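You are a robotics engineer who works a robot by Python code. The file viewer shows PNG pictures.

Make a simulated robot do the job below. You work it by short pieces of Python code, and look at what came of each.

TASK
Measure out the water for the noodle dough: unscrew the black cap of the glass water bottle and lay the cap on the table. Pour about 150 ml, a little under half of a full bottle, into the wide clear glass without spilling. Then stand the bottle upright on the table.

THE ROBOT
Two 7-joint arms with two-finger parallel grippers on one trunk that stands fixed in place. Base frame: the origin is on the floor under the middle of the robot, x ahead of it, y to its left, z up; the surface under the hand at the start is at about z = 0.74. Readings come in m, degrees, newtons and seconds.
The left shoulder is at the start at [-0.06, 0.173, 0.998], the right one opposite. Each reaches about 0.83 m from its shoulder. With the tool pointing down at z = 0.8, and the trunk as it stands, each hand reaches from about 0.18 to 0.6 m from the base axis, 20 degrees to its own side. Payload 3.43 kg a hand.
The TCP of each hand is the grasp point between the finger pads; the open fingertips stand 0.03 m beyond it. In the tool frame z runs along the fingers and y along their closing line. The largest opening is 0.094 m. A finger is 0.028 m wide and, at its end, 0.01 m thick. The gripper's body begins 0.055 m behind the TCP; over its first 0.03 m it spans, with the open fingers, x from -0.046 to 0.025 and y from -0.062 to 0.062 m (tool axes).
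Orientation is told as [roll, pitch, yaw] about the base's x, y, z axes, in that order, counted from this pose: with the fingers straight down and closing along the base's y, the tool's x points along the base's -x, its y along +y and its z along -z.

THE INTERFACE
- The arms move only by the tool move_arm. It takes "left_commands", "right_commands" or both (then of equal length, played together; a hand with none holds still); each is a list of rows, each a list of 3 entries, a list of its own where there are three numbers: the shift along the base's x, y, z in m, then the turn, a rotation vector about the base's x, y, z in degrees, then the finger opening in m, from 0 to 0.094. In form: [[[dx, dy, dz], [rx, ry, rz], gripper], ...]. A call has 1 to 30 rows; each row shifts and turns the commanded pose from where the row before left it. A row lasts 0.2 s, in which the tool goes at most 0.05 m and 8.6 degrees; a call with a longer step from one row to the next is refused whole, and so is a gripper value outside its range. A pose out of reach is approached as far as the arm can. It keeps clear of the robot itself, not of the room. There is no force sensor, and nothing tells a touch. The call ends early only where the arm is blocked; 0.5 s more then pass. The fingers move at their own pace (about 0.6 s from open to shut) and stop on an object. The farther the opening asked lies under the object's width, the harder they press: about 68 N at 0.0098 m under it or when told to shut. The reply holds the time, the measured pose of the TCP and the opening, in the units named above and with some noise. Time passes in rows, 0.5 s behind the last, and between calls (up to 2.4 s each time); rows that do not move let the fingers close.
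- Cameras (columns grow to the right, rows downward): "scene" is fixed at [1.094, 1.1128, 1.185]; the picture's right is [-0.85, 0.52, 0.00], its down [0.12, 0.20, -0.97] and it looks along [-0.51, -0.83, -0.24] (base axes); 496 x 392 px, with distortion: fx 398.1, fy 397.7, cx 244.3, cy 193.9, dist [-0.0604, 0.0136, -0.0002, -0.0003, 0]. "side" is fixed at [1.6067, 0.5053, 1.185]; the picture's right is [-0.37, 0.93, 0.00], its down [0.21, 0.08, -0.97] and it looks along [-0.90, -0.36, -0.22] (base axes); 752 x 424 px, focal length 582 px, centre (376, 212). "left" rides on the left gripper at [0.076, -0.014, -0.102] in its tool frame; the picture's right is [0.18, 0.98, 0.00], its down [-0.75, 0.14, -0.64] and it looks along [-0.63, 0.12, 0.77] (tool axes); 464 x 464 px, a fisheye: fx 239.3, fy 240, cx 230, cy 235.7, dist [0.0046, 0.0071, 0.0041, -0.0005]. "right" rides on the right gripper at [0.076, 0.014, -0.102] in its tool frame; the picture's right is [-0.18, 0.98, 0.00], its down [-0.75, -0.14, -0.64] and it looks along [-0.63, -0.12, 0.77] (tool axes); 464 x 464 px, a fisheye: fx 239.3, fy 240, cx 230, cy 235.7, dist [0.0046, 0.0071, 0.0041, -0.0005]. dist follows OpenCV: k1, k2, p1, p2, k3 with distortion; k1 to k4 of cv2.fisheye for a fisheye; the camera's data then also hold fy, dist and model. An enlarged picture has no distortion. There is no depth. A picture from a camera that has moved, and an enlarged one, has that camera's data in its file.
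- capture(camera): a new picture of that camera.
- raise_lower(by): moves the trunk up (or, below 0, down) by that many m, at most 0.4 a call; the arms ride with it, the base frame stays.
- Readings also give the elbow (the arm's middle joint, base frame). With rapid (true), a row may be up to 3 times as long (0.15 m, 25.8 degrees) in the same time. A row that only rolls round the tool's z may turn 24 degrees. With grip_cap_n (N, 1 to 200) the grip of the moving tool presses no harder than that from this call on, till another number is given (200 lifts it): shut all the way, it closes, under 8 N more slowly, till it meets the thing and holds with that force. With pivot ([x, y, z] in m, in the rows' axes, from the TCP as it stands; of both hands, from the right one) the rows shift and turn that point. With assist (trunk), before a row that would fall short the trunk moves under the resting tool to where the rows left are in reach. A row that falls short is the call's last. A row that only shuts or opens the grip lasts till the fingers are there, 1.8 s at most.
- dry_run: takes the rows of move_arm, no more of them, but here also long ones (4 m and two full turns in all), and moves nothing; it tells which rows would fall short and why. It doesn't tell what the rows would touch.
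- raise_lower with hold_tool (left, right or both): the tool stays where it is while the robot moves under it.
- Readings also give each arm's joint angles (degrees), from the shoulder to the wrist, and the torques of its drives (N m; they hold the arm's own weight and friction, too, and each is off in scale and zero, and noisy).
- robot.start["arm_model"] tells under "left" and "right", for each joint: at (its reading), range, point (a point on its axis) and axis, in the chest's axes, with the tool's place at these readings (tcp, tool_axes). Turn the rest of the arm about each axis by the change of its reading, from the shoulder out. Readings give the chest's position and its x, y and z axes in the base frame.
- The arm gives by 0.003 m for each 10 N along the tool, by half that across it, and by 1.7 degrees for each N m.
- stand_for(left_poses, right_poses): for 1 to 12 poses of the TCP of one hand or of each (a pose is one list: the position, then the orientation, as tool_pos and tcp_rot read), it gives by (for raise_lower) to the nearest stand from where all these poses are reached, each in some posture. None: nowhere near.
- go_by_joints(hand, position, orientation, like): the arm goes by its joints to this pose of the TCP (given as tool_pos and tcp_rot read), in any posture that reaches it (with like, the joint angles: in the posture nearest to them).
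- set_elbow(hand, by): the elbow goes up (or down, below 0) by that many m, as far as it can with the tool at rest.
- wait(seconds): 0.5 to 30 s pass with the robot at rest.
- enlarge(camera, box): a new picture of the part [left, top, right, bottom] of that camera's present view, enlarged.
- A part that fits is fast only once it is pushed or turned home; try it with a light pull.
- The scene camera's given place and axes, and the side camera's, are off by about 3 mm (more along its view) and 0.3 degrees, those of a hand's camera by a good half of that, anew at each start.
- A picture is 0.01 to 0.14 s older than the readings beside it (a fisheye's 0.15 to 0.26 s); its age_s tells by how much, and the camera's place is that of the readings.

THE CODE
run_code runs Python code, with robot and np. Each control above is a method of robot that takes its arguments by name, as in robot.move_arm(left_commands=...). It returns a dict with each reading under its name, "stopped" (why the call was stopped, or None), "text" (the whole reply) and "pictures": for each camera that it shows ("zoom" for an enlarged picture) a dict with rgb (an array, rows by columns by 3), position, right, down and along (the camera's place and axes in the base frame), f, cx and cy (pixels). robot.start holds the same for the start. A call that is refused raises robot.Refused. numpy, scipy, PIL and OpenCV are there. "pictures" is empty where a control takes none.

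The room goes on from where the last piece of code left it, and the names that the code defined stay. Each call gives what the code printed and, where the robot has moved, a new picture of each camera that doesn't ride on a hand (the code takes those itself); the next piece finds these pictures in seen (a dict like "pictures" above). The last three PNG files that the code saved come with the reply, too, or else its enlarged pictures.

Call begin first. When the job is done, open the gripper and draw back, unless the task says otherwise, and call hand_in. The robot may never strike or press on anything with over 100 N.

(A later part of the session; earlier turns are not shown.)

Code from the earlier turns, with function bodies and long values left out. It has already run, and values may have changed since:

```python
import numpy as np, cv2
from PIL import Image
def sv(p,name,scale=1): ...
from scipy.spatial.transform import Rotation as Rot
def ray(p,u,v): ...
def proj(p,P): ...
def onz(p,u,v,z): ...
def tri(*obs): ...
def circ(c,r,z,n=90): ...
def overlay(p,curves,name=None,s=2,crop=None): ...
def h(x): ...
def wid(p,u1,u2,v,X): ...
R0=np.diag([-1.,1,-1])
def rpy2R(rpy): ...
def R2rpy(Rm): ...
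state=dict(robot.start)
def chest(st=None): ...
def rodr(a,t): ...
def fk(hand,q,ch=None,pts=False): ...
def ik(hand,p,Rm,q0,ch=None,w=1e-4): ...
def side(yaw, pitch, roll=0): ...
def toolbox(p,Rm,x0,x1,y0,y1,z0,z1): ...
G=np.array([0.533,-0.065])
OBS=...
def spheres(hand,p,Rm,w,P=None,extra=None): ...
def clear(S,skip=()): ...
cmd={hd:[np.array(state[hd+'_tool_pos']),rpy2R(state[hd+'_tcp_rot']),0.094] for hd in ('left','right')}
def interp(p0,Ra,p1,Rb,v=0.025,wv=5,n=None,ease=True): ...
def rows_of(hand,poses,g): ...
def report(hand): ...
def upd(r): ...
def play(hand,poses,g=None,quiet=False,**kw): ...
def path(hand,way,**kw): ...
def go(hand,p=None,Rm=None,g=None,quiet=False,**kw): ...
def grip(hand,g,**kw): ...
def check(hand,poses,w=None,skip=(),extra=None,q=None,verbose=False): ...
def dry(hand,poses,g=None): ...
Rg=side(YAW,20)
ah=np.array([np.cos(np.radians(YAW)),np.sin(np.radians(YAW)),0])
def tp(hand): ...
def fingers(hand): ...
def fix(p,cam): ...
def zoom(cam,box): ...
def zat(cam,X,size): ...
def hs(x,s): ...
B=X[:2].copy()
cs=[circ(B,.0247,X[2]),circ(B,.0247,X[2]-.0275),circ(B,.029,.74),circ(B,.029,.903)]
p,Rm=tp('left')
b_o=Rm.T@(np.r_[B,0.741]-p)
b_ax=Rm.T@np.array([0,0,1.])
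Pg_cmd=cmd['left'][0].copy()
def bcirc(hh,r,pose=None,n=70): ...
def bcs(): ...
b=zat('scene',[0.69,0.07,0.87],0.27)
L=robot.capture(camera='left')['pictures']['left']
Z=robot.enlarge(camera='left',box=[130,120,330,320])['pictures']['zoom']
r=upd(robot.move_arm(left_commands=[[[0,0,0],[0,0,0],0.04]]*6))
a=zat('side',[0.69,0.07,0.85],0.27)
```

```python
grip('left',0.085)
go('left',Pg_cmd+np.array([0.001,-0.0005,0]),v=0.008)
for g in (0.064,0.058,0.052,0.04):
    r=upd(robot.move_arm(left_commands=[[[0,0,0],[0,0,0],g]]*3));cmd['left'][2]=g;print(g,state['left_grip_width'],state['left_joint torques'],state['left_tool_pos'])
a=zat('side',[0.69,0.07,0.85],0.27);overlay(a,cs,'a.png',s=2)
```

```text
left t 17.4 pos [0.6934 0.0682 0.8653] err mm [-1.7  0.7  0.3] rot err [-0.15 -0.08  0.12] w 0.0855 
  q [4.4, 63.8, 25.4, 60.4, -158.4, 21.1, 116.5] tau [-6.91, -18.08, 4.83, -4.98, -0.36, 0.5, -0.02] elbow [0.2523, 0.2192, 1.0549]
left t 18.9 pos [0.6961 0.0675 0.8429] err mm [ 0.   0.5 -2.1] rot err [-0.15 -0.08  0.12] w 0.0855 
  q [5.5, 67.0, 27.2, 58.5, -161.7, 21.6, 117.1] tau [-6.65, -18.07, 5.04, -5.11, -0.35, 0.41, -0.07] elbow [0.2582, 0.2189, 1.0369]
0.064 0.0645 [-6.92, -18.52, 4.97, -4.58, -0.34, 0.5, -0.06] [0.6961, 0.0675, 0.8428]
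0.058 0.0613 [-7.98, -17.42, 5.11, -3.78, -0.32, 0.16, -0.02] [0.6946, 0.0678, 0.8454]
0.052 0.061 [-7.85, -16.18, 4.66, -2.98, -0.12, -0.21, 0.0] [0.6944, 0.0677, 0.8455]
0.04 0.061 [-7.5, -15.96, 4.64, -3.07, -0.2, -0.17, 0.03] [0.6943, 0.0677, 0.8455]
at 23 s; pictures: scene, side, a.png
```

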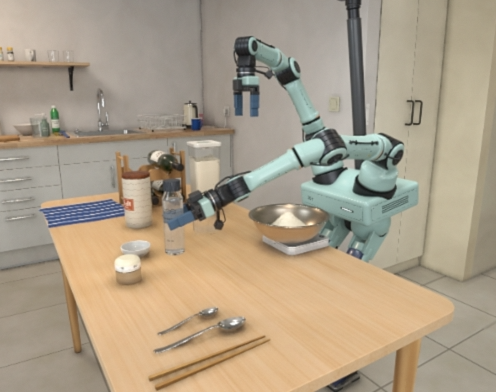

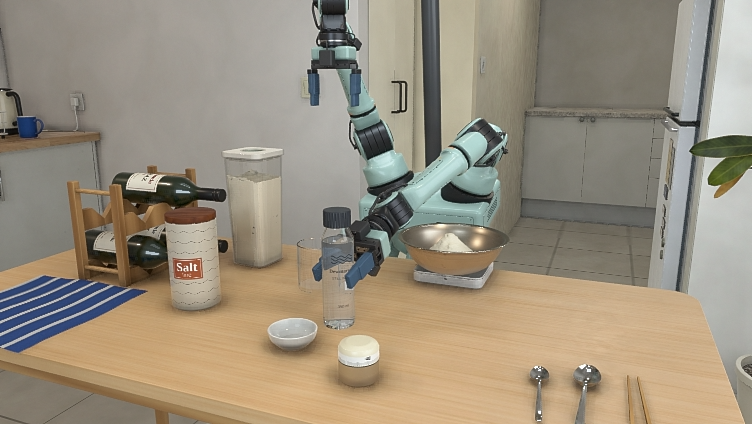

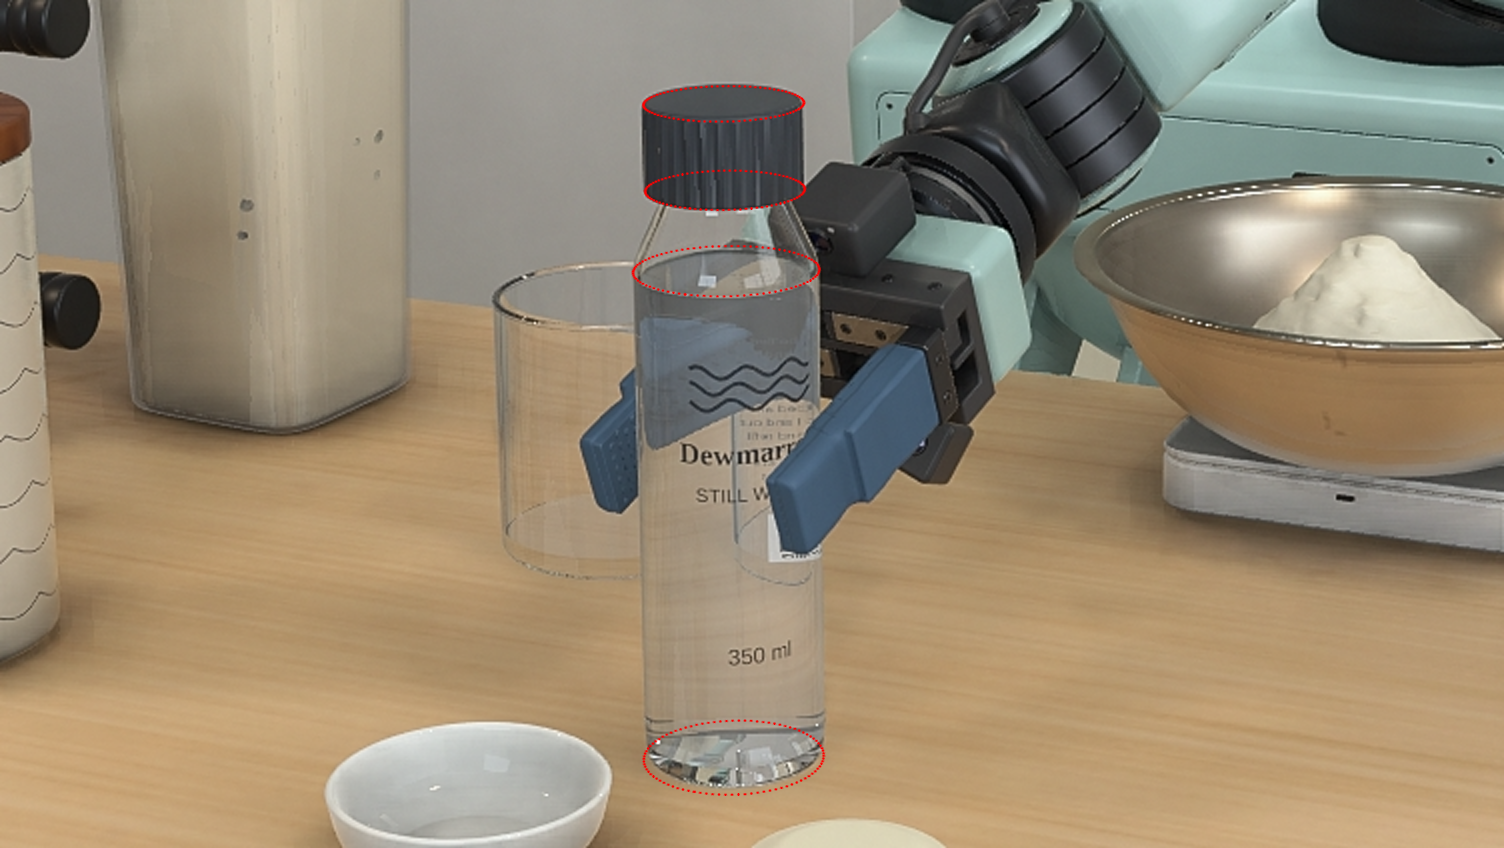

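```python
def wrench(hand,tau0,tau1):
    q=np.array(state[hand+'_joint angles']);p,Rm=fk(hand,q);J=[]
    for i in range(7):
        dq=q.copy();dq[i]+=0.01;p1,R1=fk(hand,dq)
        J.append(np.r_[(p1-p),Rot.from_matrix(R1@Rm.T).as_rotvec()]/np.radians(0.01))
    J=np.array(J);dt=np.array(tau1)-np.array(tau0)
    return -np.linalg.lstsq(J[:,:3],dt,rcond=None)[0]
def captop(p):
    g=p['rgb'].astype(float).mean(2);u,v=proj(p,np.r_[B,0.9565])[0];col=g[:,int(u)-6:int(u)+6].mean(1)
    i=np.argmax(col[5:]<105)+5;return i,v
tau_free=[-6.8,-18.2,5.0,-4.85,-0.35,0.46,-0.06]
for k in range(5):
    play('left',[(cmd['left'][0]+[0,0,0.002],cmd['left'][1])],quiet=True)
    a=zat('side',[0.70,0.066,0.93],0.1)
    print(state['left_tool_pos'],state['left_grip_width'],state['left_joint torques'],'F on hand',wrench('left',tau_free,state['left_joint torques']).round(1),captop(a))
a=zat('side',[0.69,0.07,0.85],0.27);overlay(a,cs,'a.png',s=2)
```

```text
[0.6946, 0.0674, 0.8455] 0.061 [-9.01, -17.96, 5.18, -3.61, -0.26, -0.13, 0.05] F on hand [ 4.5  1.8 -1.3] (np.int64(82), np.float64(105.65661256971846))
[0.6953, 0.0654, 0.8455] 0.061 [-8.74, -22.06, 6.49, -6.41, -0.79, 1.13, 0.01] F on hand [ 0.3  0.3 -5.8] (np.int64(82), np.float64(105.65661256971846))
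[0.6952, 0.067, 0.8497] 0.061 [-8.99, -23.16, 6.36, -6.23, -0.66, 1.01, -0.03] F on hand [ 5.7 -0.8 -8.2] (np.int64(64), np.float64(105.65661256971846))
[0.6951, 0.0673, 0.8517] 0.061 [-8.74, -22.62, 6.4, -6.13, -0.67, 1.0, -0.07] F on hand [ 4.7 -0.6 -7.3] (np.int64(54), np.float64(105.65661256971846))
[0.6966, 0.0663, 0.853] 0.061 [-9.07, -22.87, 6.17, -6.54, -0.64, 0.92, -0.05] F on hand [ 2.4 -0.1 -7.1] (np.int64(48), np.float64(105.65661256971846))
at 26 s; pictures: scene, side, a.png
```

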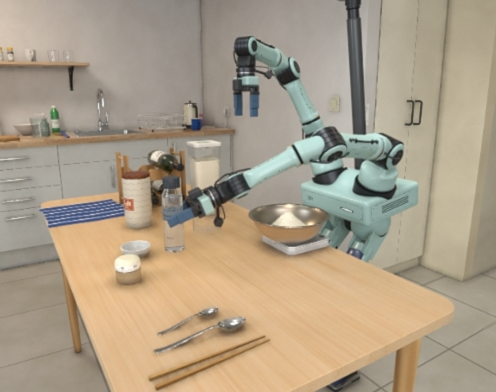

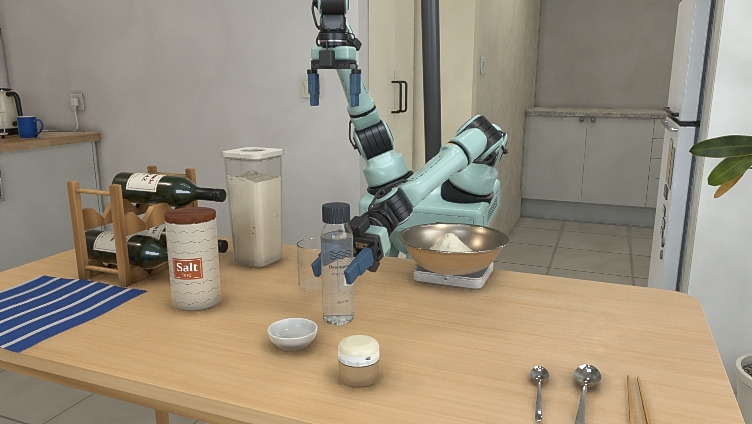

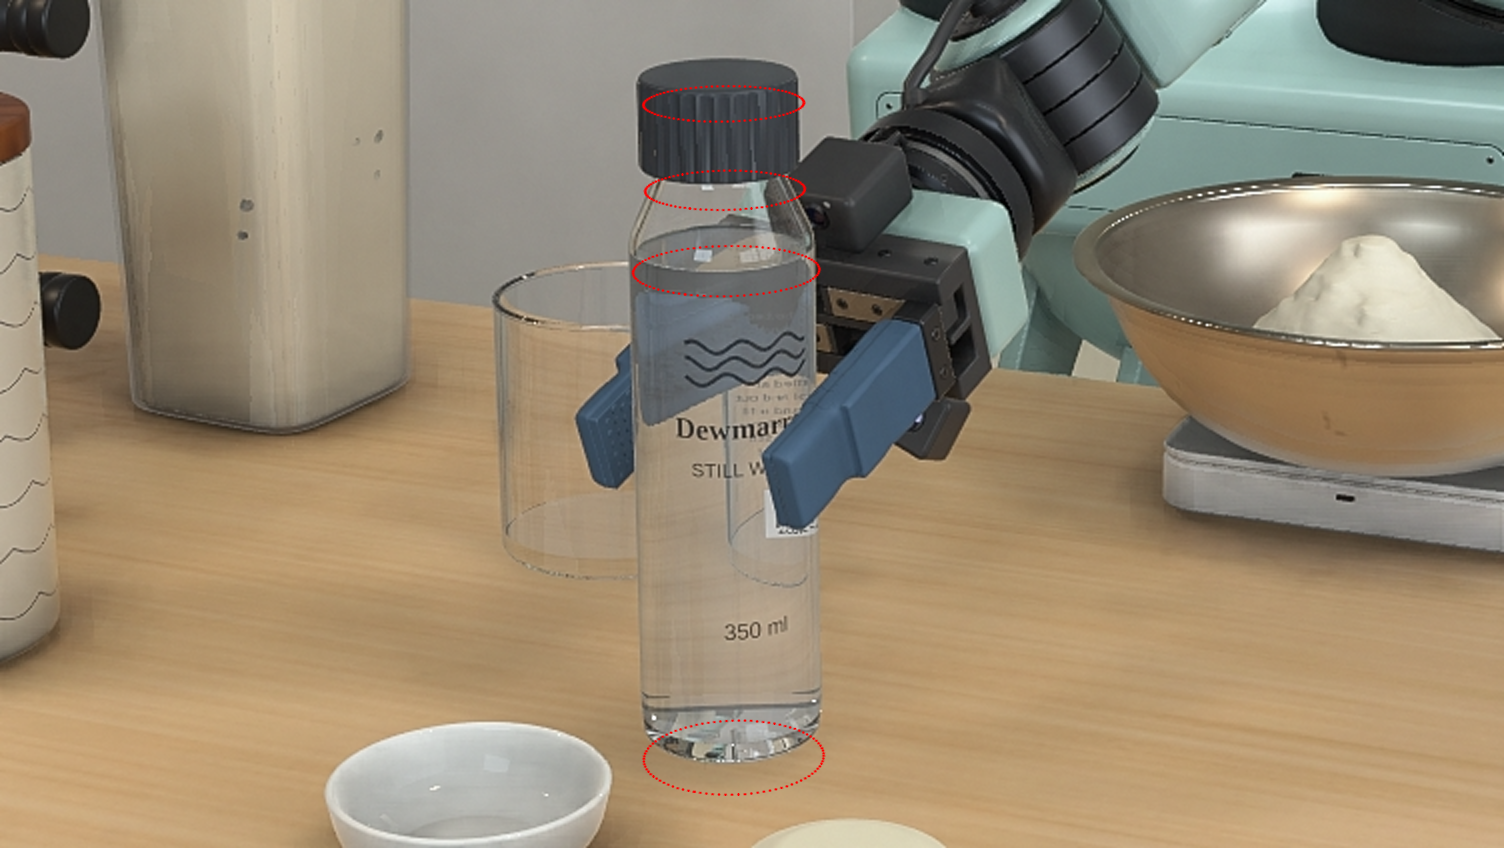

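```python
def rel():
    a=zat('side',[0.70,0.066,0.95],0.14);g=a['rgb'].astype(float).mean(2);u,v=proj(a,np.r_[B,0.9565])[0];col=g[:,int(u)-6:int(u)+6].mean(1)
    i=np.argmax(col[5:]<105)+5
    o,d=ray(a,u,i);t=((B-o[:2])@d[:2])/(d[:2]@d[:2]);z=(o+d*t)[2]
    print('t',state['t'],'tcp',state['left_tool_pos'],'cap edge - tcp',round(z-state['left_tool_pos'][2],4),'w',state['left_grip_width'],'F',wrench('left',tau_free,state['left_joint torques']).round(1))
rel();upd(robot.wait(seconds=5));rel()
go('left',cmd['left'][0]+[0,0,0.012],v=0.012,quiet=True);rel()
go('left',cmd['left'][0]-[0,0,0.008],v=0.012,quiet=True);rel()
go('left',cmd['left'][0]+[0,0,0.012],v=0.02,quiet=True,g=0.0);rel()
upd(robot.wait(seconds=3));rel()
b=zat('scene',[0.69,0.07,0.87],0.29);overlay(b,fingers('left')+bcs(),'b.png',s=2.2)
a=zat('side',[0.69,0.07,0.87],0.29);overlay(a,fingers('left')+bcs(),'a.png',s=2)
```

```text
t 25.8 tcp [0.6966, 0.0663, 0.853] cap edge - tcp 0.1171 w 0.061 F [ 2.4 -0.1 -7.1]
t 30.8 tcp [0.6971, 0.0662, 0.8534] cap edge - tcp 0.1174 w 0.061 F [ 1.3  0.1 -6.6]
t 31.8 tcp [0.6954, 0.0662, 0.8657] cap edge - tcp 0.1165 w 0.061 F [ 0.5  0.1 -6.9]
t 32.7 tcp [0.6947, 0.0664, 0.8583] cap edge - tcp 0.1165 w 0.061 F [ 3.9 -0.6 -6.4]
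t 33.9 tcp [0.6944, 0.0667, 0.8697] cap edge - tcp 0.1171 w 0.061 F [ 1.3 -0.1 -6.8]
t 36.9 tcp [0.6944, 0.0667, 0.8697] cap edge - tcp 0.1171 w 0.061 F [ 2.3 -0.5 -7. ]
at 37 s; pictures: scene, side, b.png, a.png
```

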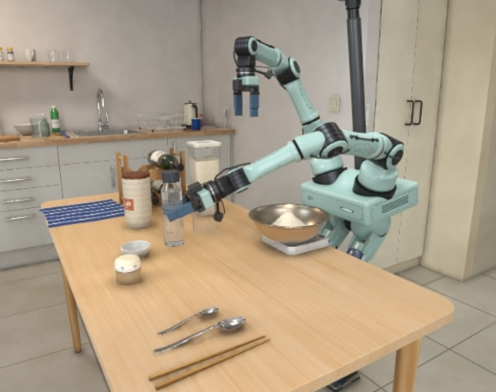

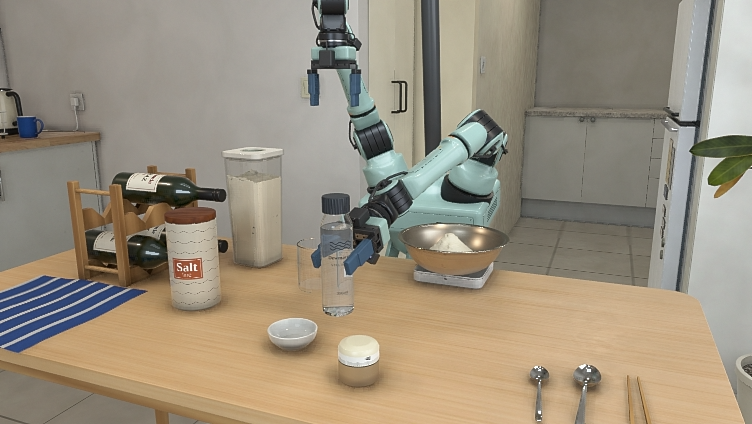

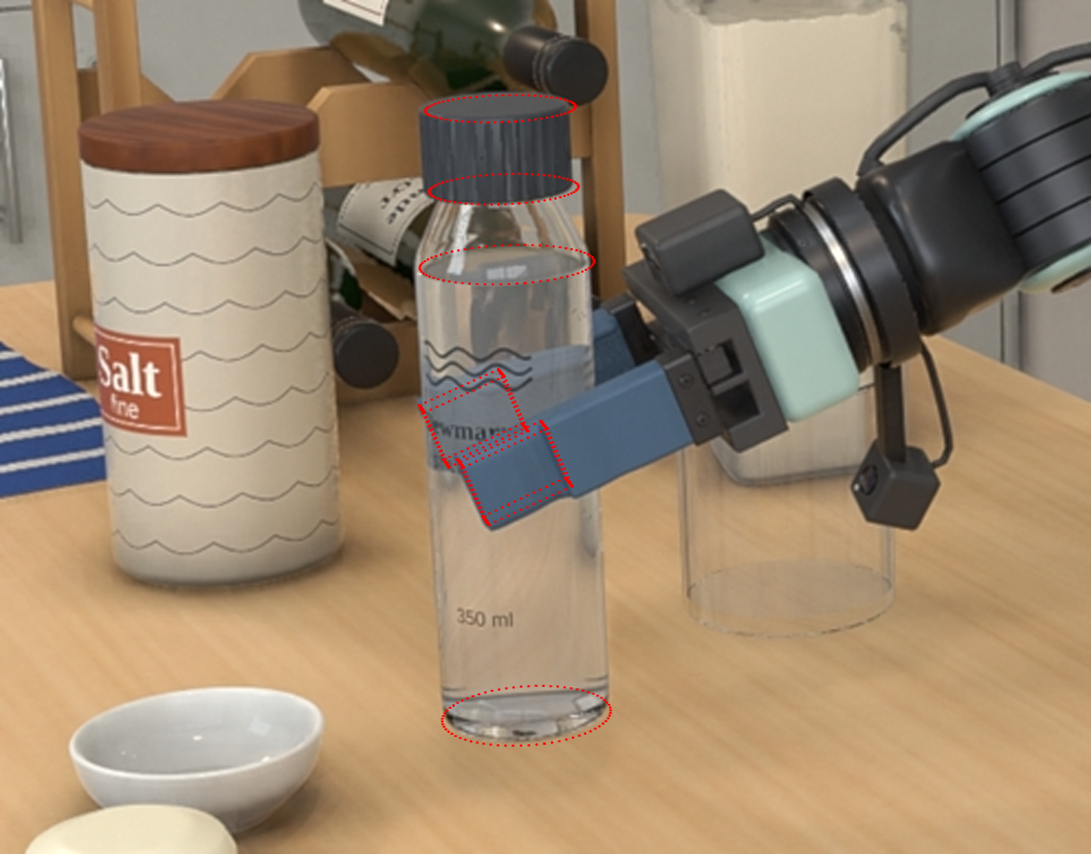

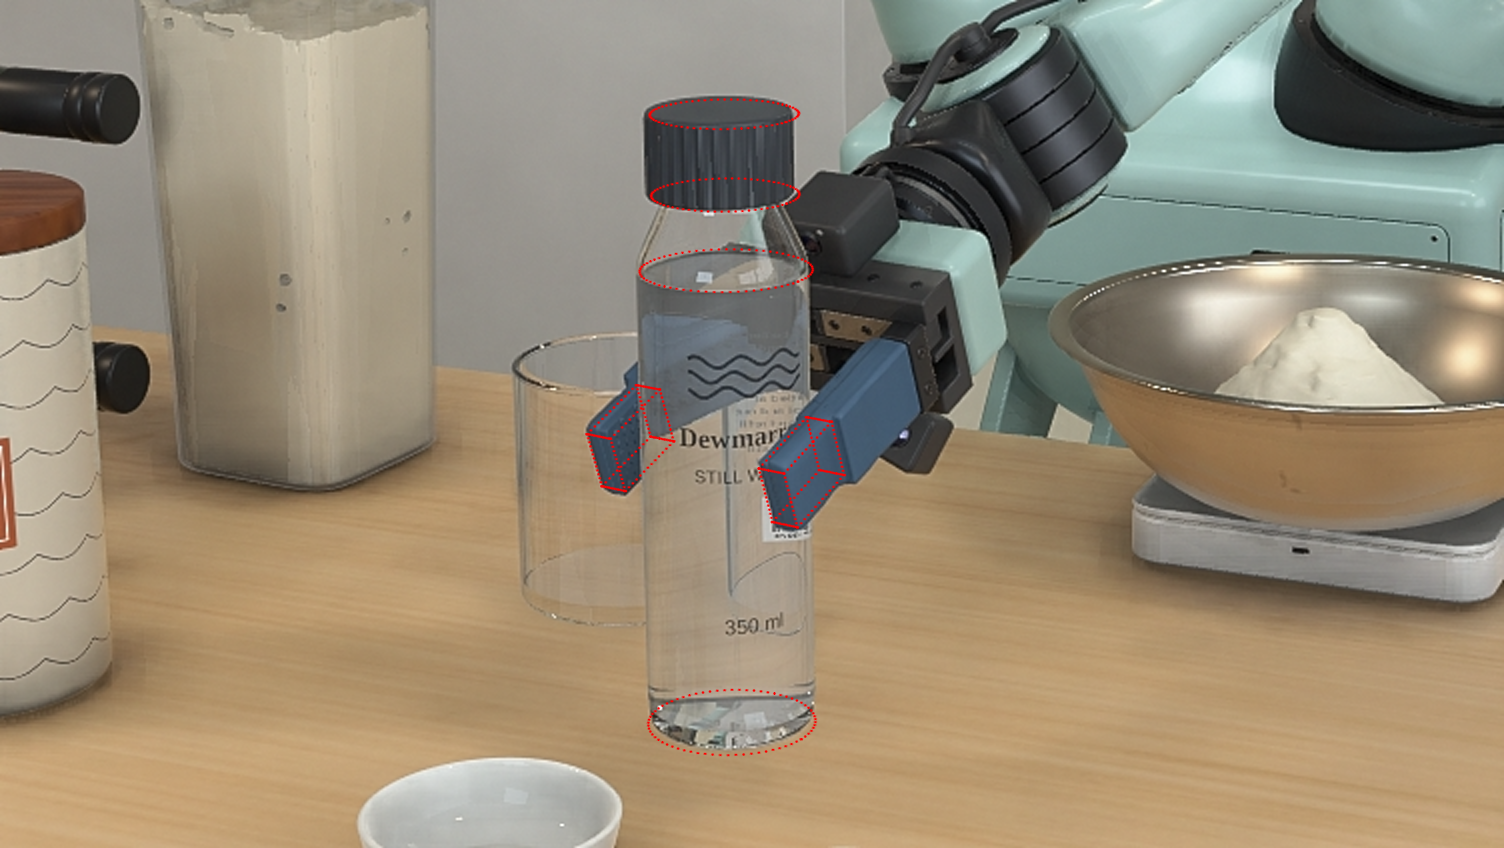

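```python
p=cmd['left'][0].copy();p[2]=0.847
go('left',p,v=0.008,quiet=True);rel()
for k in range(7):
    play('left',[(cmd['left'][0]-[0,0,0.0015],cmd['left'][1])],quiet=True);rel()
    if wrench('left',tau_free,state['left_joint torques'])[2]>15: break
print(cmd['left'][0])
p=cmd['left'][0].copy();p[2]=0.865
go('left',p,v=0.008);rel()
```

```text
t 38.4 tcp [0.6965, 0.0685, 0.8474] cap edge - tcp 0.1163 w 0.061 F [-1.  -0.1 -5.9]
t 38.6 tcp [0.6966, 0.0685, 0.8472] cap edge - tcp 0.1165 w 0.061 F [-1.9  1.1 -5.5]
t 39.6 tcp [0.6962, 0.0673, 0.8441] cap edge - tcp 0.1179 w 0.061 F [-0.6  0.1 -4.7]
t 39.9 tcp [0.6962, 0.0672, 0.8441] cap edge - tcp 0.1179 w 0.061 F [ 0.6 -0.1 -3.5]
t 40.3 tcp [0.6961, 0.0674, 0.844] cap edge - tcp 0.118 w 0.061 F [-1.3  0.5  0.8]
t 40.8 tcp [0.6959, 0.0676, 0.8439] cap edge - tcp 0.1181 w 0.061 F [3.6 0.6 4.1]
t 41.3 tcp [0.6959, 0.0675, 0.8439] cap edge - tcp 0.1181 w 0.061 F [2.5 0.5 5.9]
t 41.8 tcp [0.696, 0.0676, 0.8439] cap edge - tcp 0.1181 w 0.061 F [-0.5  1.3  9.2]
[0.6961 0.067  0.8365]
left t 43.4 pos [0.6943 0.0669 0.8654] err mm [-1.8 -0.1  0.4] rot err [-0.07  0.01  0.21] w 0.061 
  q [5.0, 64.5, 27.3, 59.8, -157.1, 21.3, 113.5] tau [-8.18, -22.89, 6.63, -6.44, -0.84, 0.98, 0.06] elbow [0.2567, 0.2183, 1.0501]
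t 43.4 tcp [0.6943, 0.0669, 0.8654] cap edge - tcp 0.1164 w 0.061 F [ 4.4 -1.2 -7.3]
at 43 s; pictures: scene, side, 123_zoom.png, 125_zoom.png, 127_zoom.png
```

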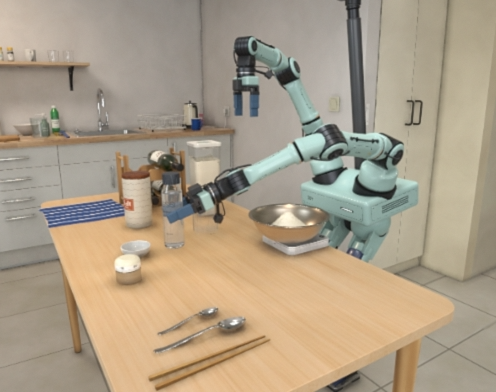

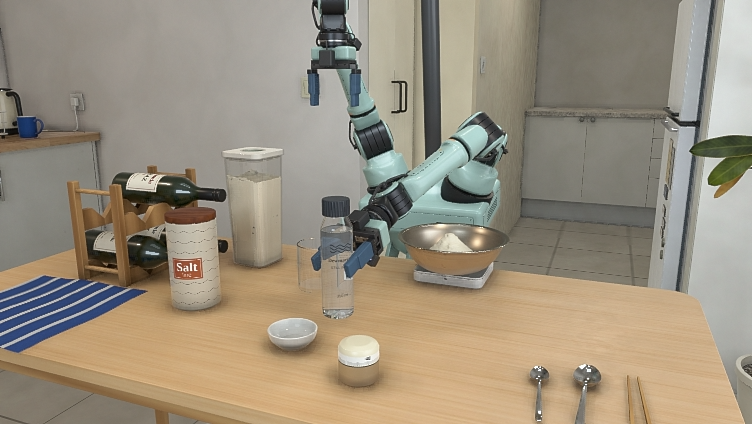

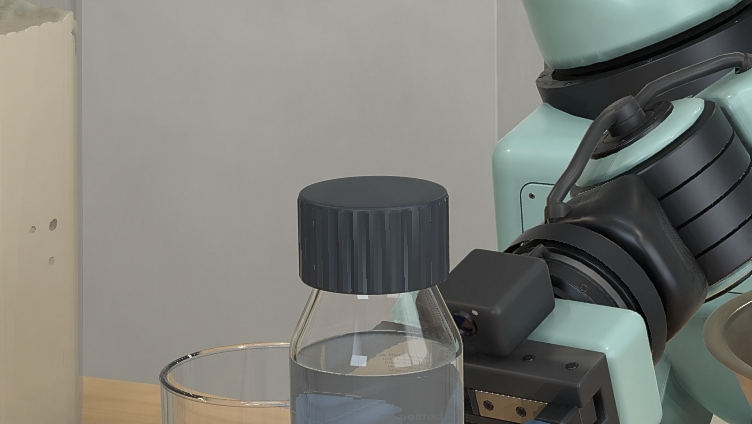

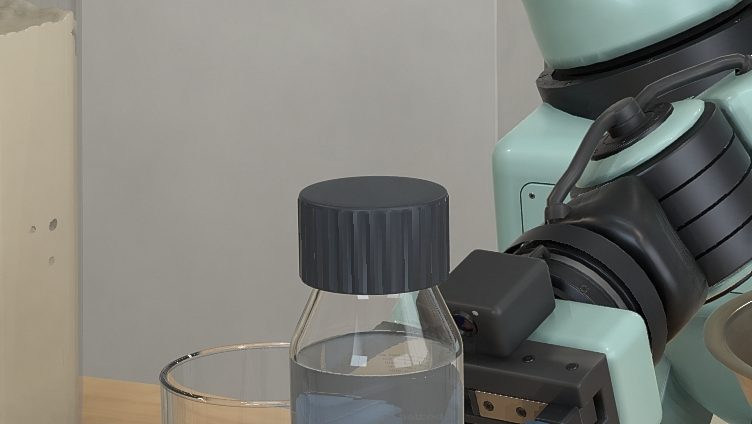

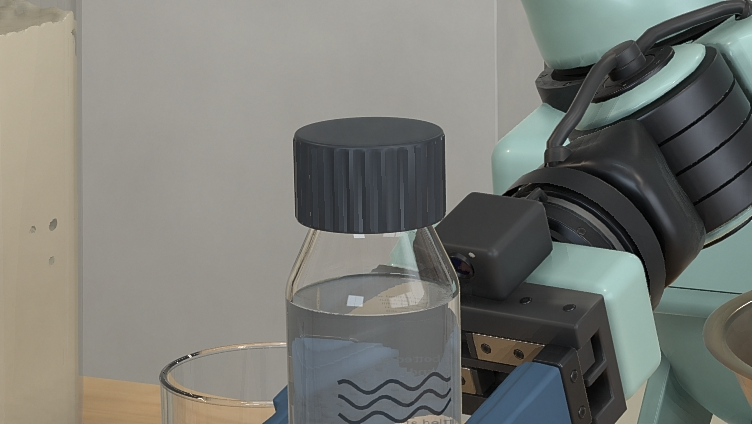

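```python
p=cmd['left'][0].copy();p[2]=0.8445
go('left',p,v=0.005,quiet=True);upd(robot.wait(seconds=0.6));rel()
def setg(hand,g,n=3):
    r=upd(robot.move_arm(**{hand+'_commands':[[[0,0,0],[0,0,0],g]]*n}));cmd[hand][2]=g;return state[hand+'_grip_width']
setg('left',0.075)
go('left',cmd['left'][0]-0.008*ah,v=0.004)
for g in (0.064,0.060,0.056,0.052,0.04):
    print(g,setg('left',g),state['left_tool_pos'],wrench('left',tau_free,state['left_joint torques']).round(1))
b=zat('scene',[0.69,0.07,0.85],0.27);overlay(b,fingers('left')+cs,'b.png',s=2.2)
a=zat('side',[0.69,0.07,0.85],0.27);overlay(a,fingers('left')+cs,'a.png',s=2)
```

```text
t 45.7 tcp [0.6963, 0.066, 0.8454] cap edge - tcp 0.1166 w 0.061 F [ 5.3 -0.7 -6.2]
left t 48.4 pos [0.6884 0.0684 0.845 ] err mm [0.2 0.  0.5] rot err [-0.17  0.03  0.03] w 0.0749 
  q [6.7, 65.8, 28.4, 61.9, -162.5, 23.5, 117.3] tau [-6.72, -17.64, 4.99, -4.8, -0.46, 0.51, -0.02] elbow [0.257, 0.2293, 1.0428]
0.064 0.064 [0.6875, 0.068, 0.8431] [ 3.3 -0.7 -1.1]
0.06 0.0596 [0.6875, 0.0679, 0.8431] [ 1.3  0.  -0.3]
0.056 0.0576 [0.6875, 0.0679, 0.8431] [ 3.2 -0.1 -1.1]
0.052 0.0574 [0.6875, 0.068, 0.8431] [ 2.7 -0.2 -1. ]
0.04 0.0572 [0.6875, 0.068, 0.8431] [ 3.8 -0.4 -0.8]
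at 53 s; pictures: scene, side, b.png, a.png
```

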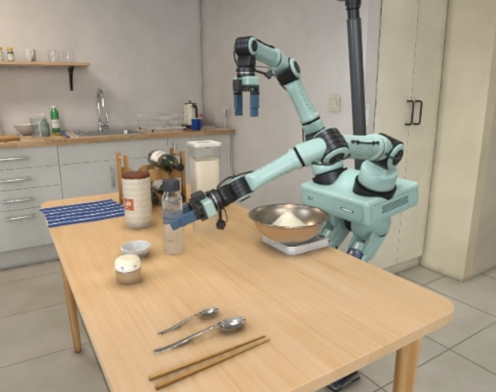

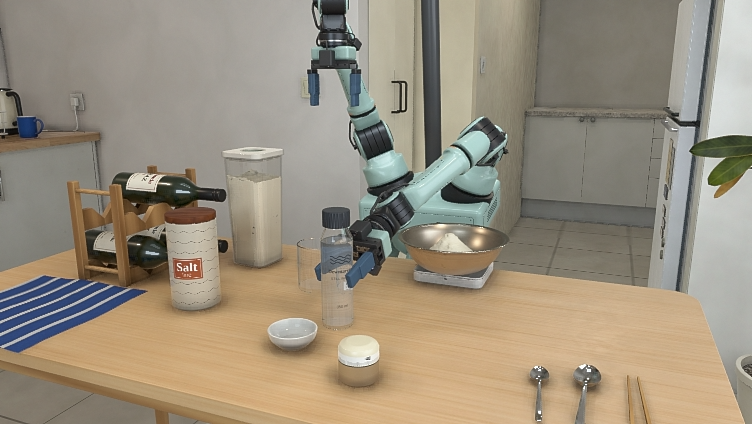

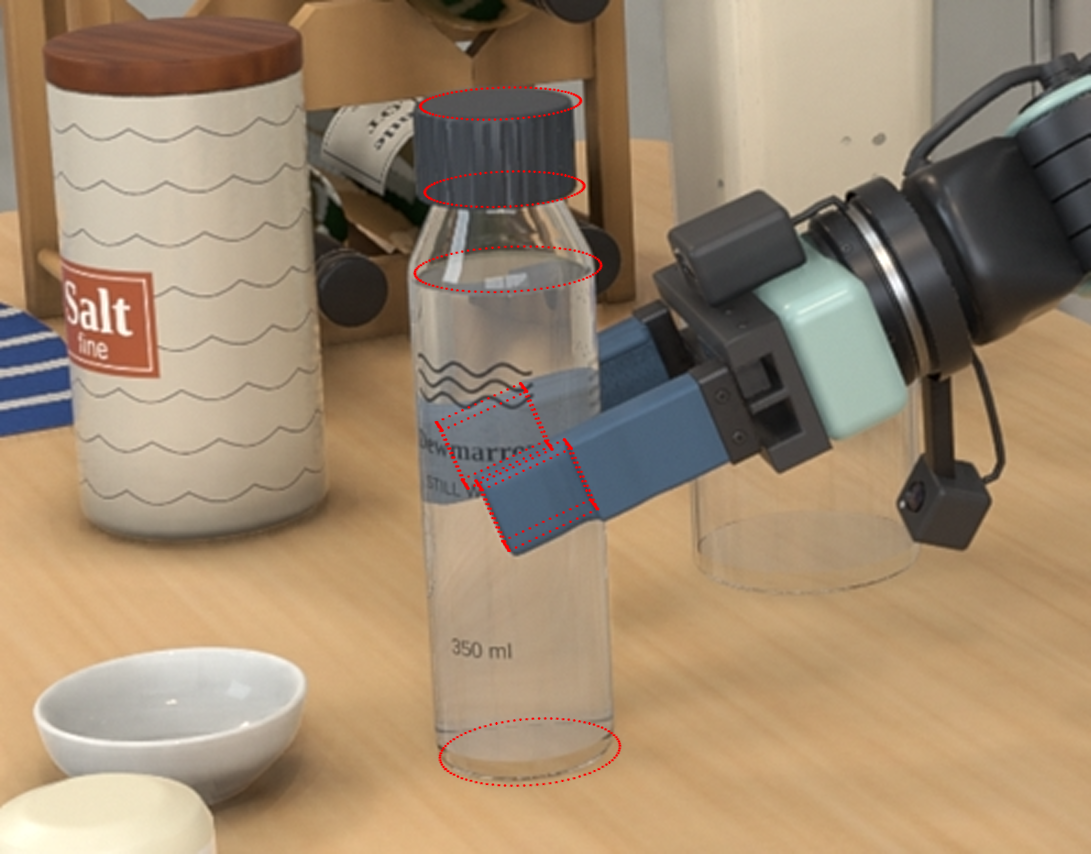

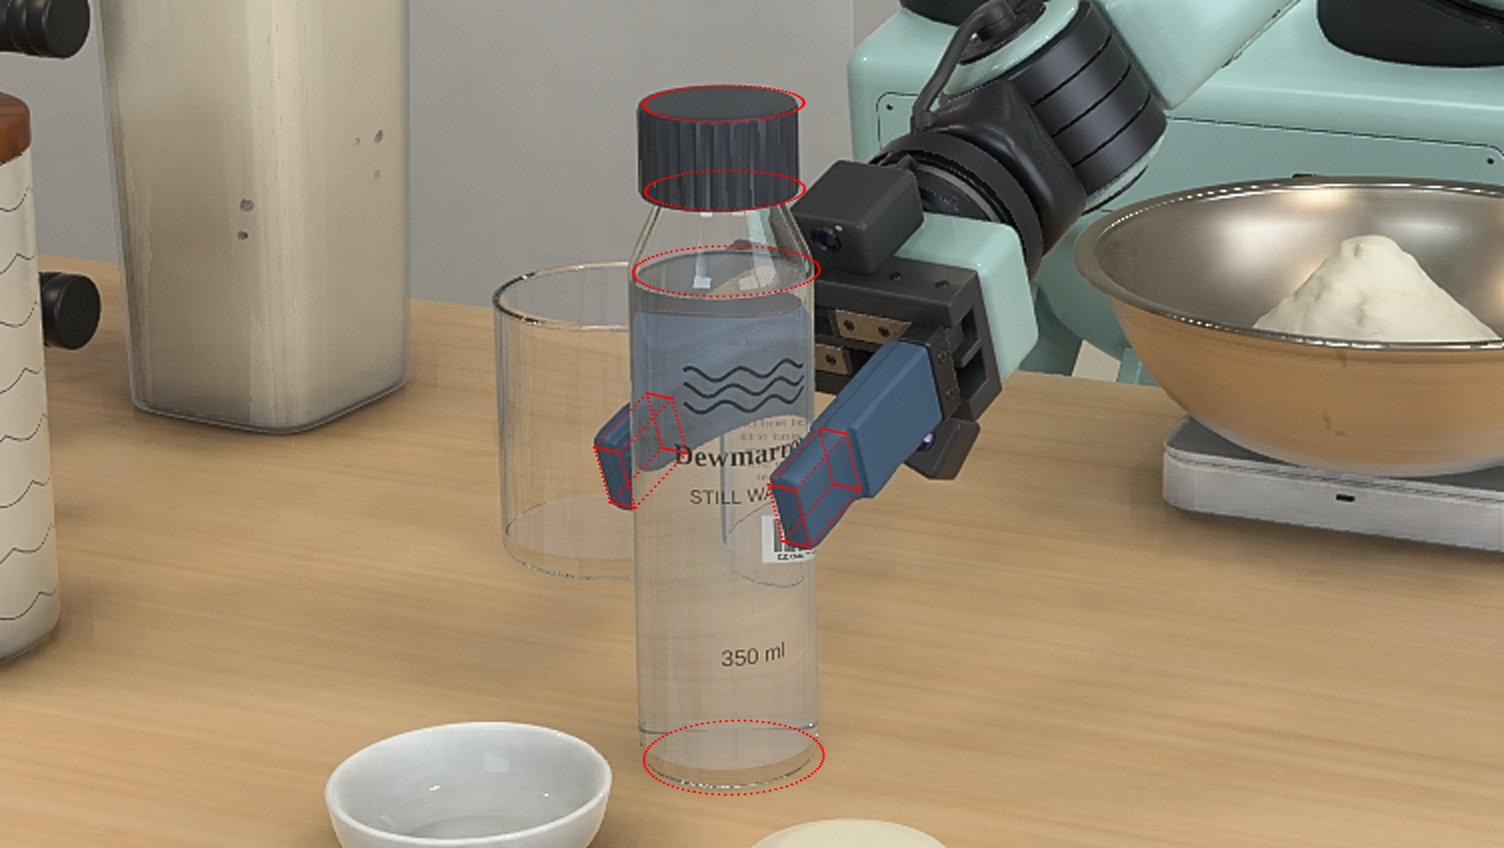

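```python
B=np.array([0.7027,0.0655]);ZT=0.7415
p,Rm=tp('left');b_o=Rm.T@(np.r_[B,ZT]-p);b_ax=Rm.T@np.array([0,0,1.]);print(b_o,b_ax)
Pg_cmd=cmd['left'][0].copy();Pg_meas=p.copy()
rel()
go('left',cmd['left'][0]+[0,0,0.02],v=0.006,g=0.0);upd(robot.wait(seconds=2));rel()
def bspheres():
    return [('bottle',b_o+b_ax*hh,.029) for hh in np.linspace(0.029,0.16,8)]+[('cap',b_o+b_ax*0.195,.026)]+[('brim',b_o+0.022*(np.cos(t)*np.array([0,1,0])+np.sin(t)*np.cross(b_ax,[0,1,0]))+b_ax*.007,.007) for t in np.linspace(0,2*np.pi,13)]
def tcp_for(xy,zb,Rm): return np.r_[xy,zb]-Rm@b_o
U=np.array([0.415,-0.065])
for yw in (-10,-20,-30):
    Ru=side(yw,20)
    way=[(tcp_for(B,0.80,Rg)-[0.0,0,0],Rg),(tcp_for(B-[0.03,0],0.875,Rg),Rg),(tcp_for(U,0.875,Ru),Ru),(tcp_for(U,0.765,Ru),Ru)]
    ps=path('left',way,v=0.02);print(yw,len(ps));check('left',ps,w=0.058,skip=('bottle',),extra=bspheres());dry('left',ps)
for yw in (-90,-45,0,45,90,135,180):
    Rr=Rot.from_euler('z',yw,degrees=True).as_matrix()@R0
    q0=np.array(state['right_joint angles']);q0[6]+=-yw
    q,e=ik('right',np.r_[U,0.965],Rr,q0);print(yw,q.round(0),round(e,4))
```

```text
[0.0903 0.0003 0.0491] [-0.9403 -0.0018 -0.3404]
t 52.8 tcp [0.6875, 0.068, 0.8431] cap edge - tcp 0.1192 w 0.0572 F [ 3.8 -0.4 -0.8]
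left t 55.0 pos [0.6875 0.0697 0.866 ] err mm [-0.7  1.3  1.5] rot err [-0.08  0.12  0.42] w 0.0572 
  q [5.8, 62.9, 27.3, 63.3, -158.7, 22.8, 115.5] tau [-8.25, -22.94, 6.85, -6.13, -0.74, 1.01, -0.01] elbow [0.254, 0.2289, 1.0562]
t 57.0 tcp [0.6874, 0.0697, 0.8658] cap edge - tcp 0.1166 w 0.0572 F [ 1.2 -0.3 -6.3]
-10 41
clear {'table': (0.025, 'brim'), 'bowl': (0.05, 'j6'), 'glass': (0.037, 'brim'), 'dish': (0.03, 'brim')} q_end [ -11.   49.   26.  127. -153.   78.  137.] maxerr 0.0 max wrist dist 0.564
every row is in reach
-20 41
clear {'table': (0.025, 'brim'), 'bowl': (0.05, 'j6'), 'glass': (0.037, 'brim'), 'dish': (0.03, 'brim')} q_end [ -11.   44.   20.  129. -162.   67.  140.] maxerr 0.0046 max wrist dist 0.564
every row is in reach
-30 41
clear {'table': (0.025, 'brim'), 'bowl': (0.03, 'fore'), 'glass': (0.037, 'brim'), 'dish': (0.03, 'brim')} q_end [  39.   92.   82.  129. -162.   67.   62.] maxerr 0.0121 max wrist dist 0.564
left hand would fall short: row 20, 21 (row 20: joint 5 at its end (1 is at the shoulder); short by 0.011 m and 0.0 degrees; another posture of the arm reaches the last pose; with assist the robot looks for a place from which the rows are in reach)
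-90 [-24.  29.  -3.  82. -22.  70. 118.] 0.0
-45 [-24.  29.  -3.  82. -22.  70.  73.] 0.0
0 [-24.  29.  -3.  82. -22.  70.  28.] 0.0
45 [-24.  29.  -3.  82. -22.  70. -17.] 0.0
90 [-24.  29.  -3.  82. -22.  70. -62.] 0.0
135 [ -24.   29.   -3.   82.  -22.   70. -107.] 0.0
180 [ -24.   29.   -3.   82.  -22.   70. -152.] 0.0
at 57 s; pictures: scene, side, 142_zoom.png, 145_zoom.png
```

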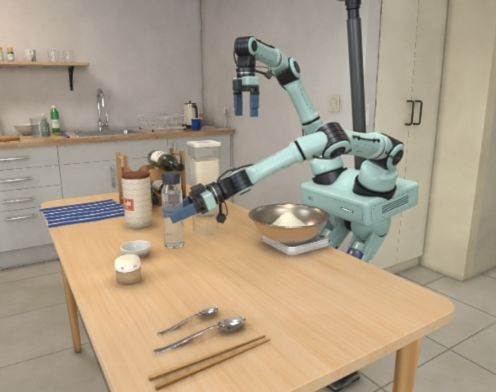

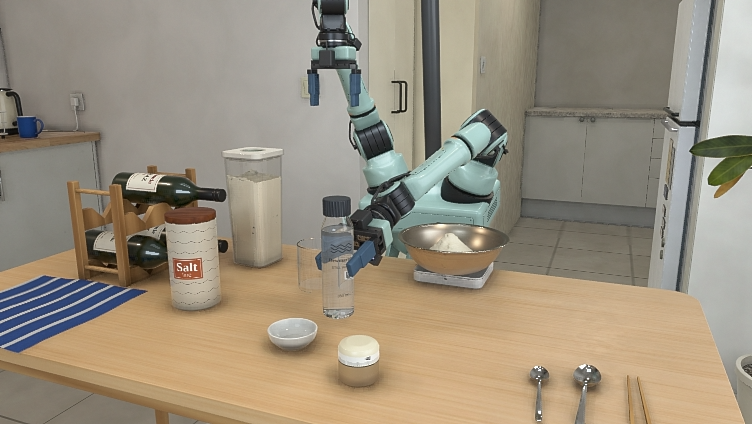

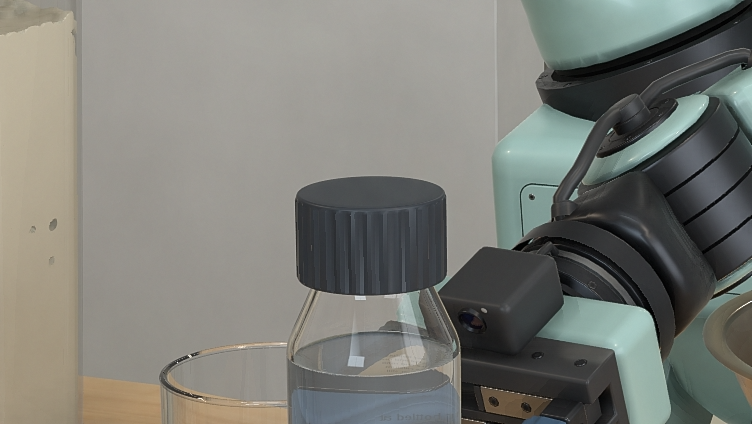

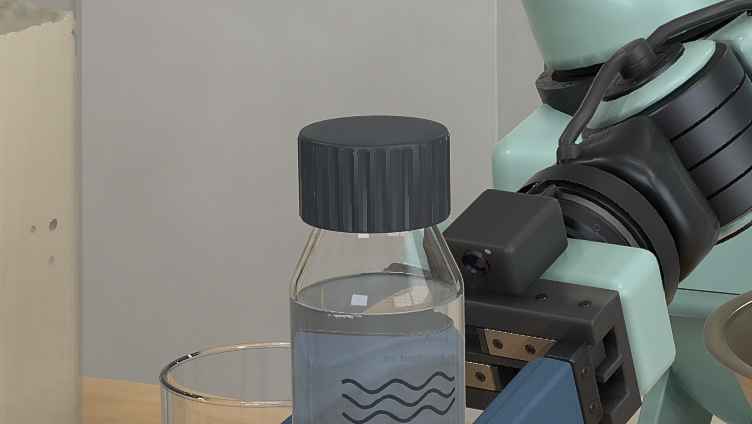

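```python
go('right',[0.33,-0.22,1.19],R0,v=0.03)
Ru=side(-10,20)
play('left',path('left',[(tcp_for(B-[0.03,0],0.875,Rg),Rg)],v=0.015))
gs=zat('side',np.r_[G,0.79],0.125);gc=zat('scene',np.r_[G,0.79],0.125)
G=np.array([0.537,-0.0635])
gcs=lambda:[circ(G,.044,.837),circ(G,.043,ZT)]
overlay(gs,gcs(),'a.png',s=2);overlay(gc,gcs(),'b.png',s=2.5)
play('left',path('left',[(tcp_for(U,0.875,Ru),Ru)],v=0.015))
```

```text
right t 58.9 pos [ 0.3312 -0.2214  1.1888] err mm [ 1.2 -1.4 -1.2] rot err [0.1 0.1 0.1] w 0.0937 
  q [-23.1, 6.6, -5.4, 65.8, -21.6, 104.2, 10.1] tau [-1.49, -5.5, 1.7, -7.28, -0.05, 0.08, -0.03] elbow [0.0528, -0.2577, 1.2879]
left t 62.0 pos [0.6582 0.0676 0.9773] err mm [ 0.5 -0.2  0.7] rot err [-0.05  0.11  0.31] w 0.0572 
  q [0.3, 45.5, 21.4, 75.3, -141.3, 21.7, 109.1] tau [-7.42, -21.44, 6.69, -7.53, -0.89, 0.83, 0.05] elbow [0.2201, 0.2309, 1.1527]
left t 68.3 pos [ 0.3976 -0.0624  0.9772] err mm [-2.4  0.3  0.6] rot err [-0.05  0.11  0.41] w 0.0572 
  q [-12.1, 32.2, 33.4, 127.1, -137.3, 67.0, 127.8] tau [-6.07, -13.76, 5.97, -5.46, -1.88, 1.57, 0.04] elbow [0.1644, 0.2045, 1.2295]
at 68 s; pictures: scene, side, a.png, b.png
```

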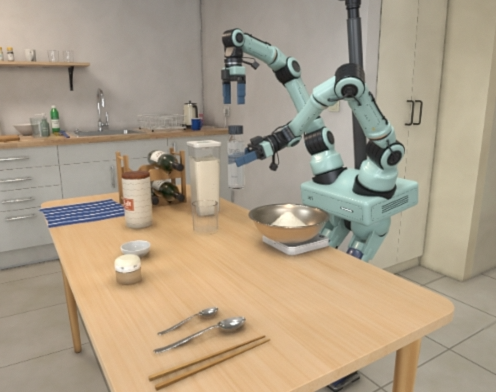

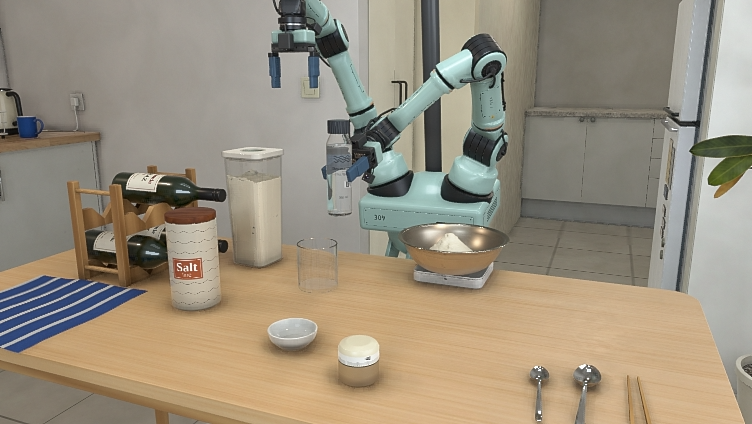

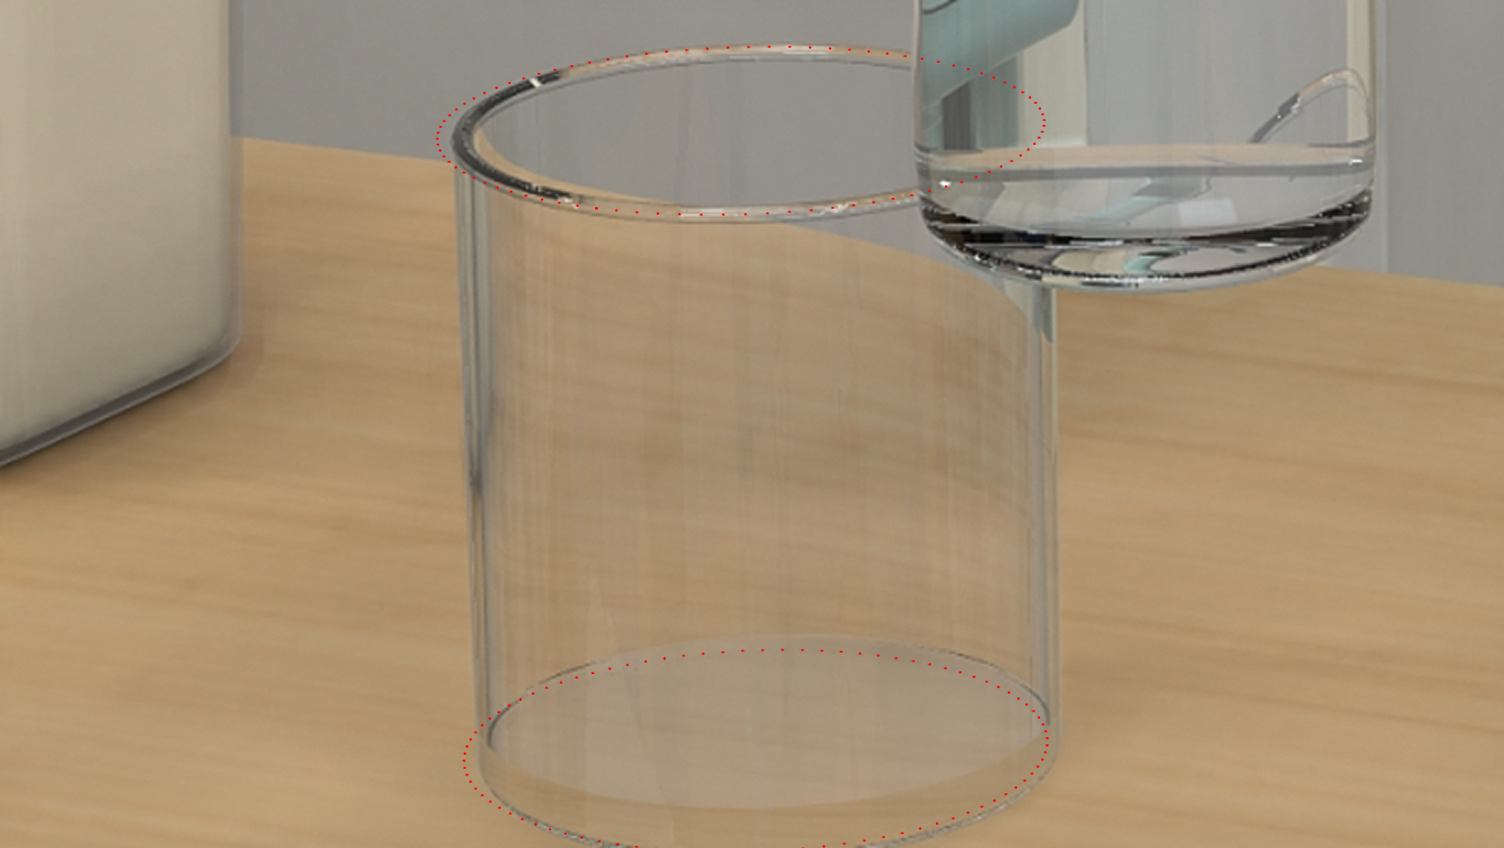

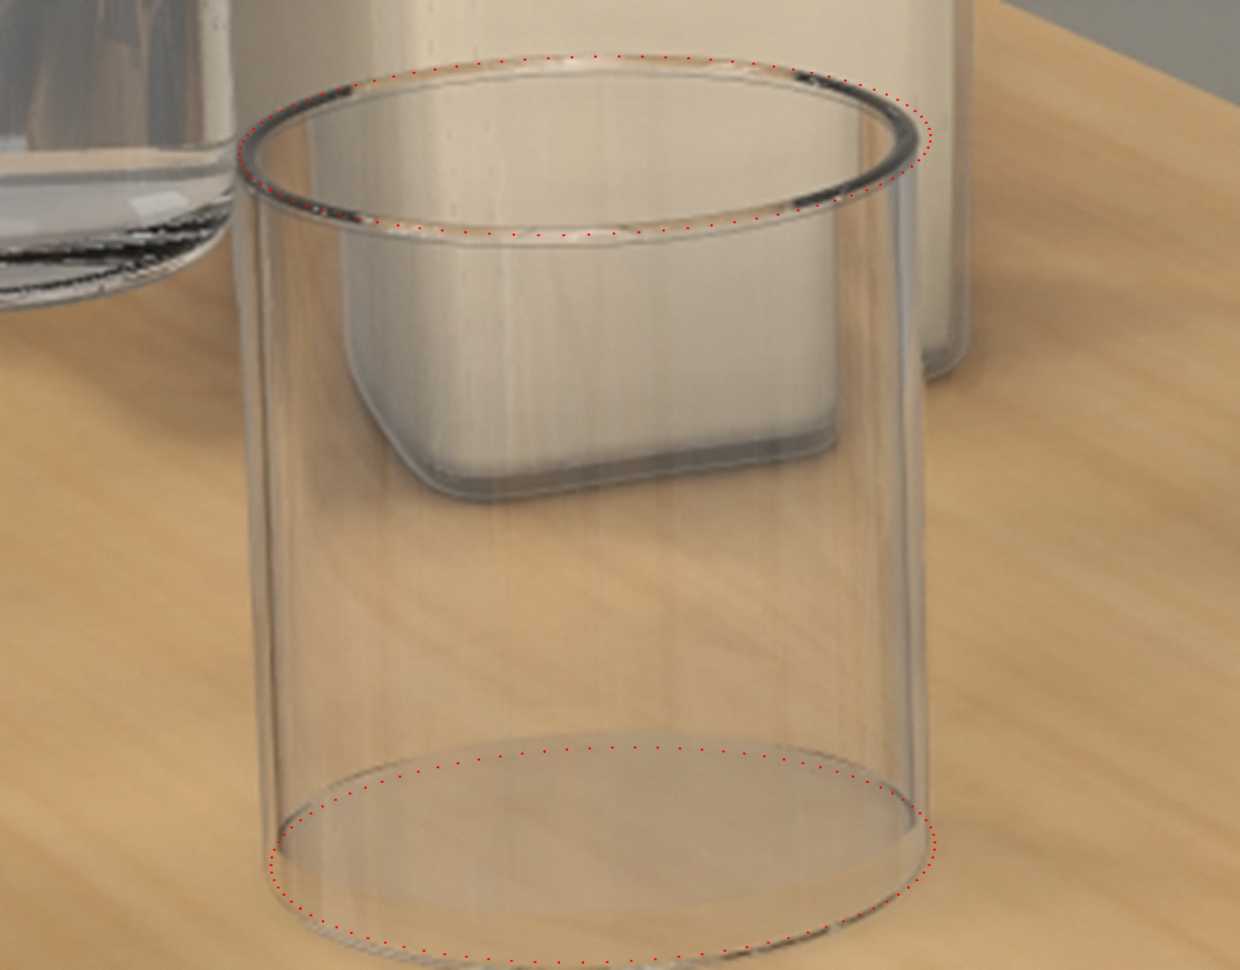

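```python
G=np.array([0.540,-0.0597]);OBS['glass']=(G,.045,.838)
def gpics():
    return zat('side',np.r_[G,0.787],0.135),zat('scene',np.r_[G,0.787],0.135)
gs0,gc0=gpics()
gcs=lambda:[circ(G,.0433,.8355),circ(G,.0403,.8355),circ(G,.0425,ZT),circ(G,.0403,ZT+.005)]
overlay(gs0,gcs(),'a.png',s=2);overlay(gc0,gcs(),'b.png',s=2.5)
a=zat('side',bcirc(.11,0)[0],0.27);b=zat('scene',bcirc(.11,0)[0],0.27)
im=np.hstack([overlay(a,bcs(),s=2,crop=[250,0,500,392]),overlay(b,bcs(),s=2,crop=[120,0,380,392])]);Image.fromarray(im).save('c.png')
```

```text
Traceback (most recent call last):
  File "code22", line 9, in <module>
    im=np.hstack([overlay(a,bcs(),s=2,crop=[250,0,500,392]),overlay(b,bcs(),s=2,crop=[120,0,380,392])]);Image.fromarray(im).save('c.png')
ValueError: all the input array dimensions except for the concatenation axis must match exactly, but along dimension 0, the array at index 0 has size 784 and the array at index 1 has size 776
at 68 s; pictures: a.png, b.png
```

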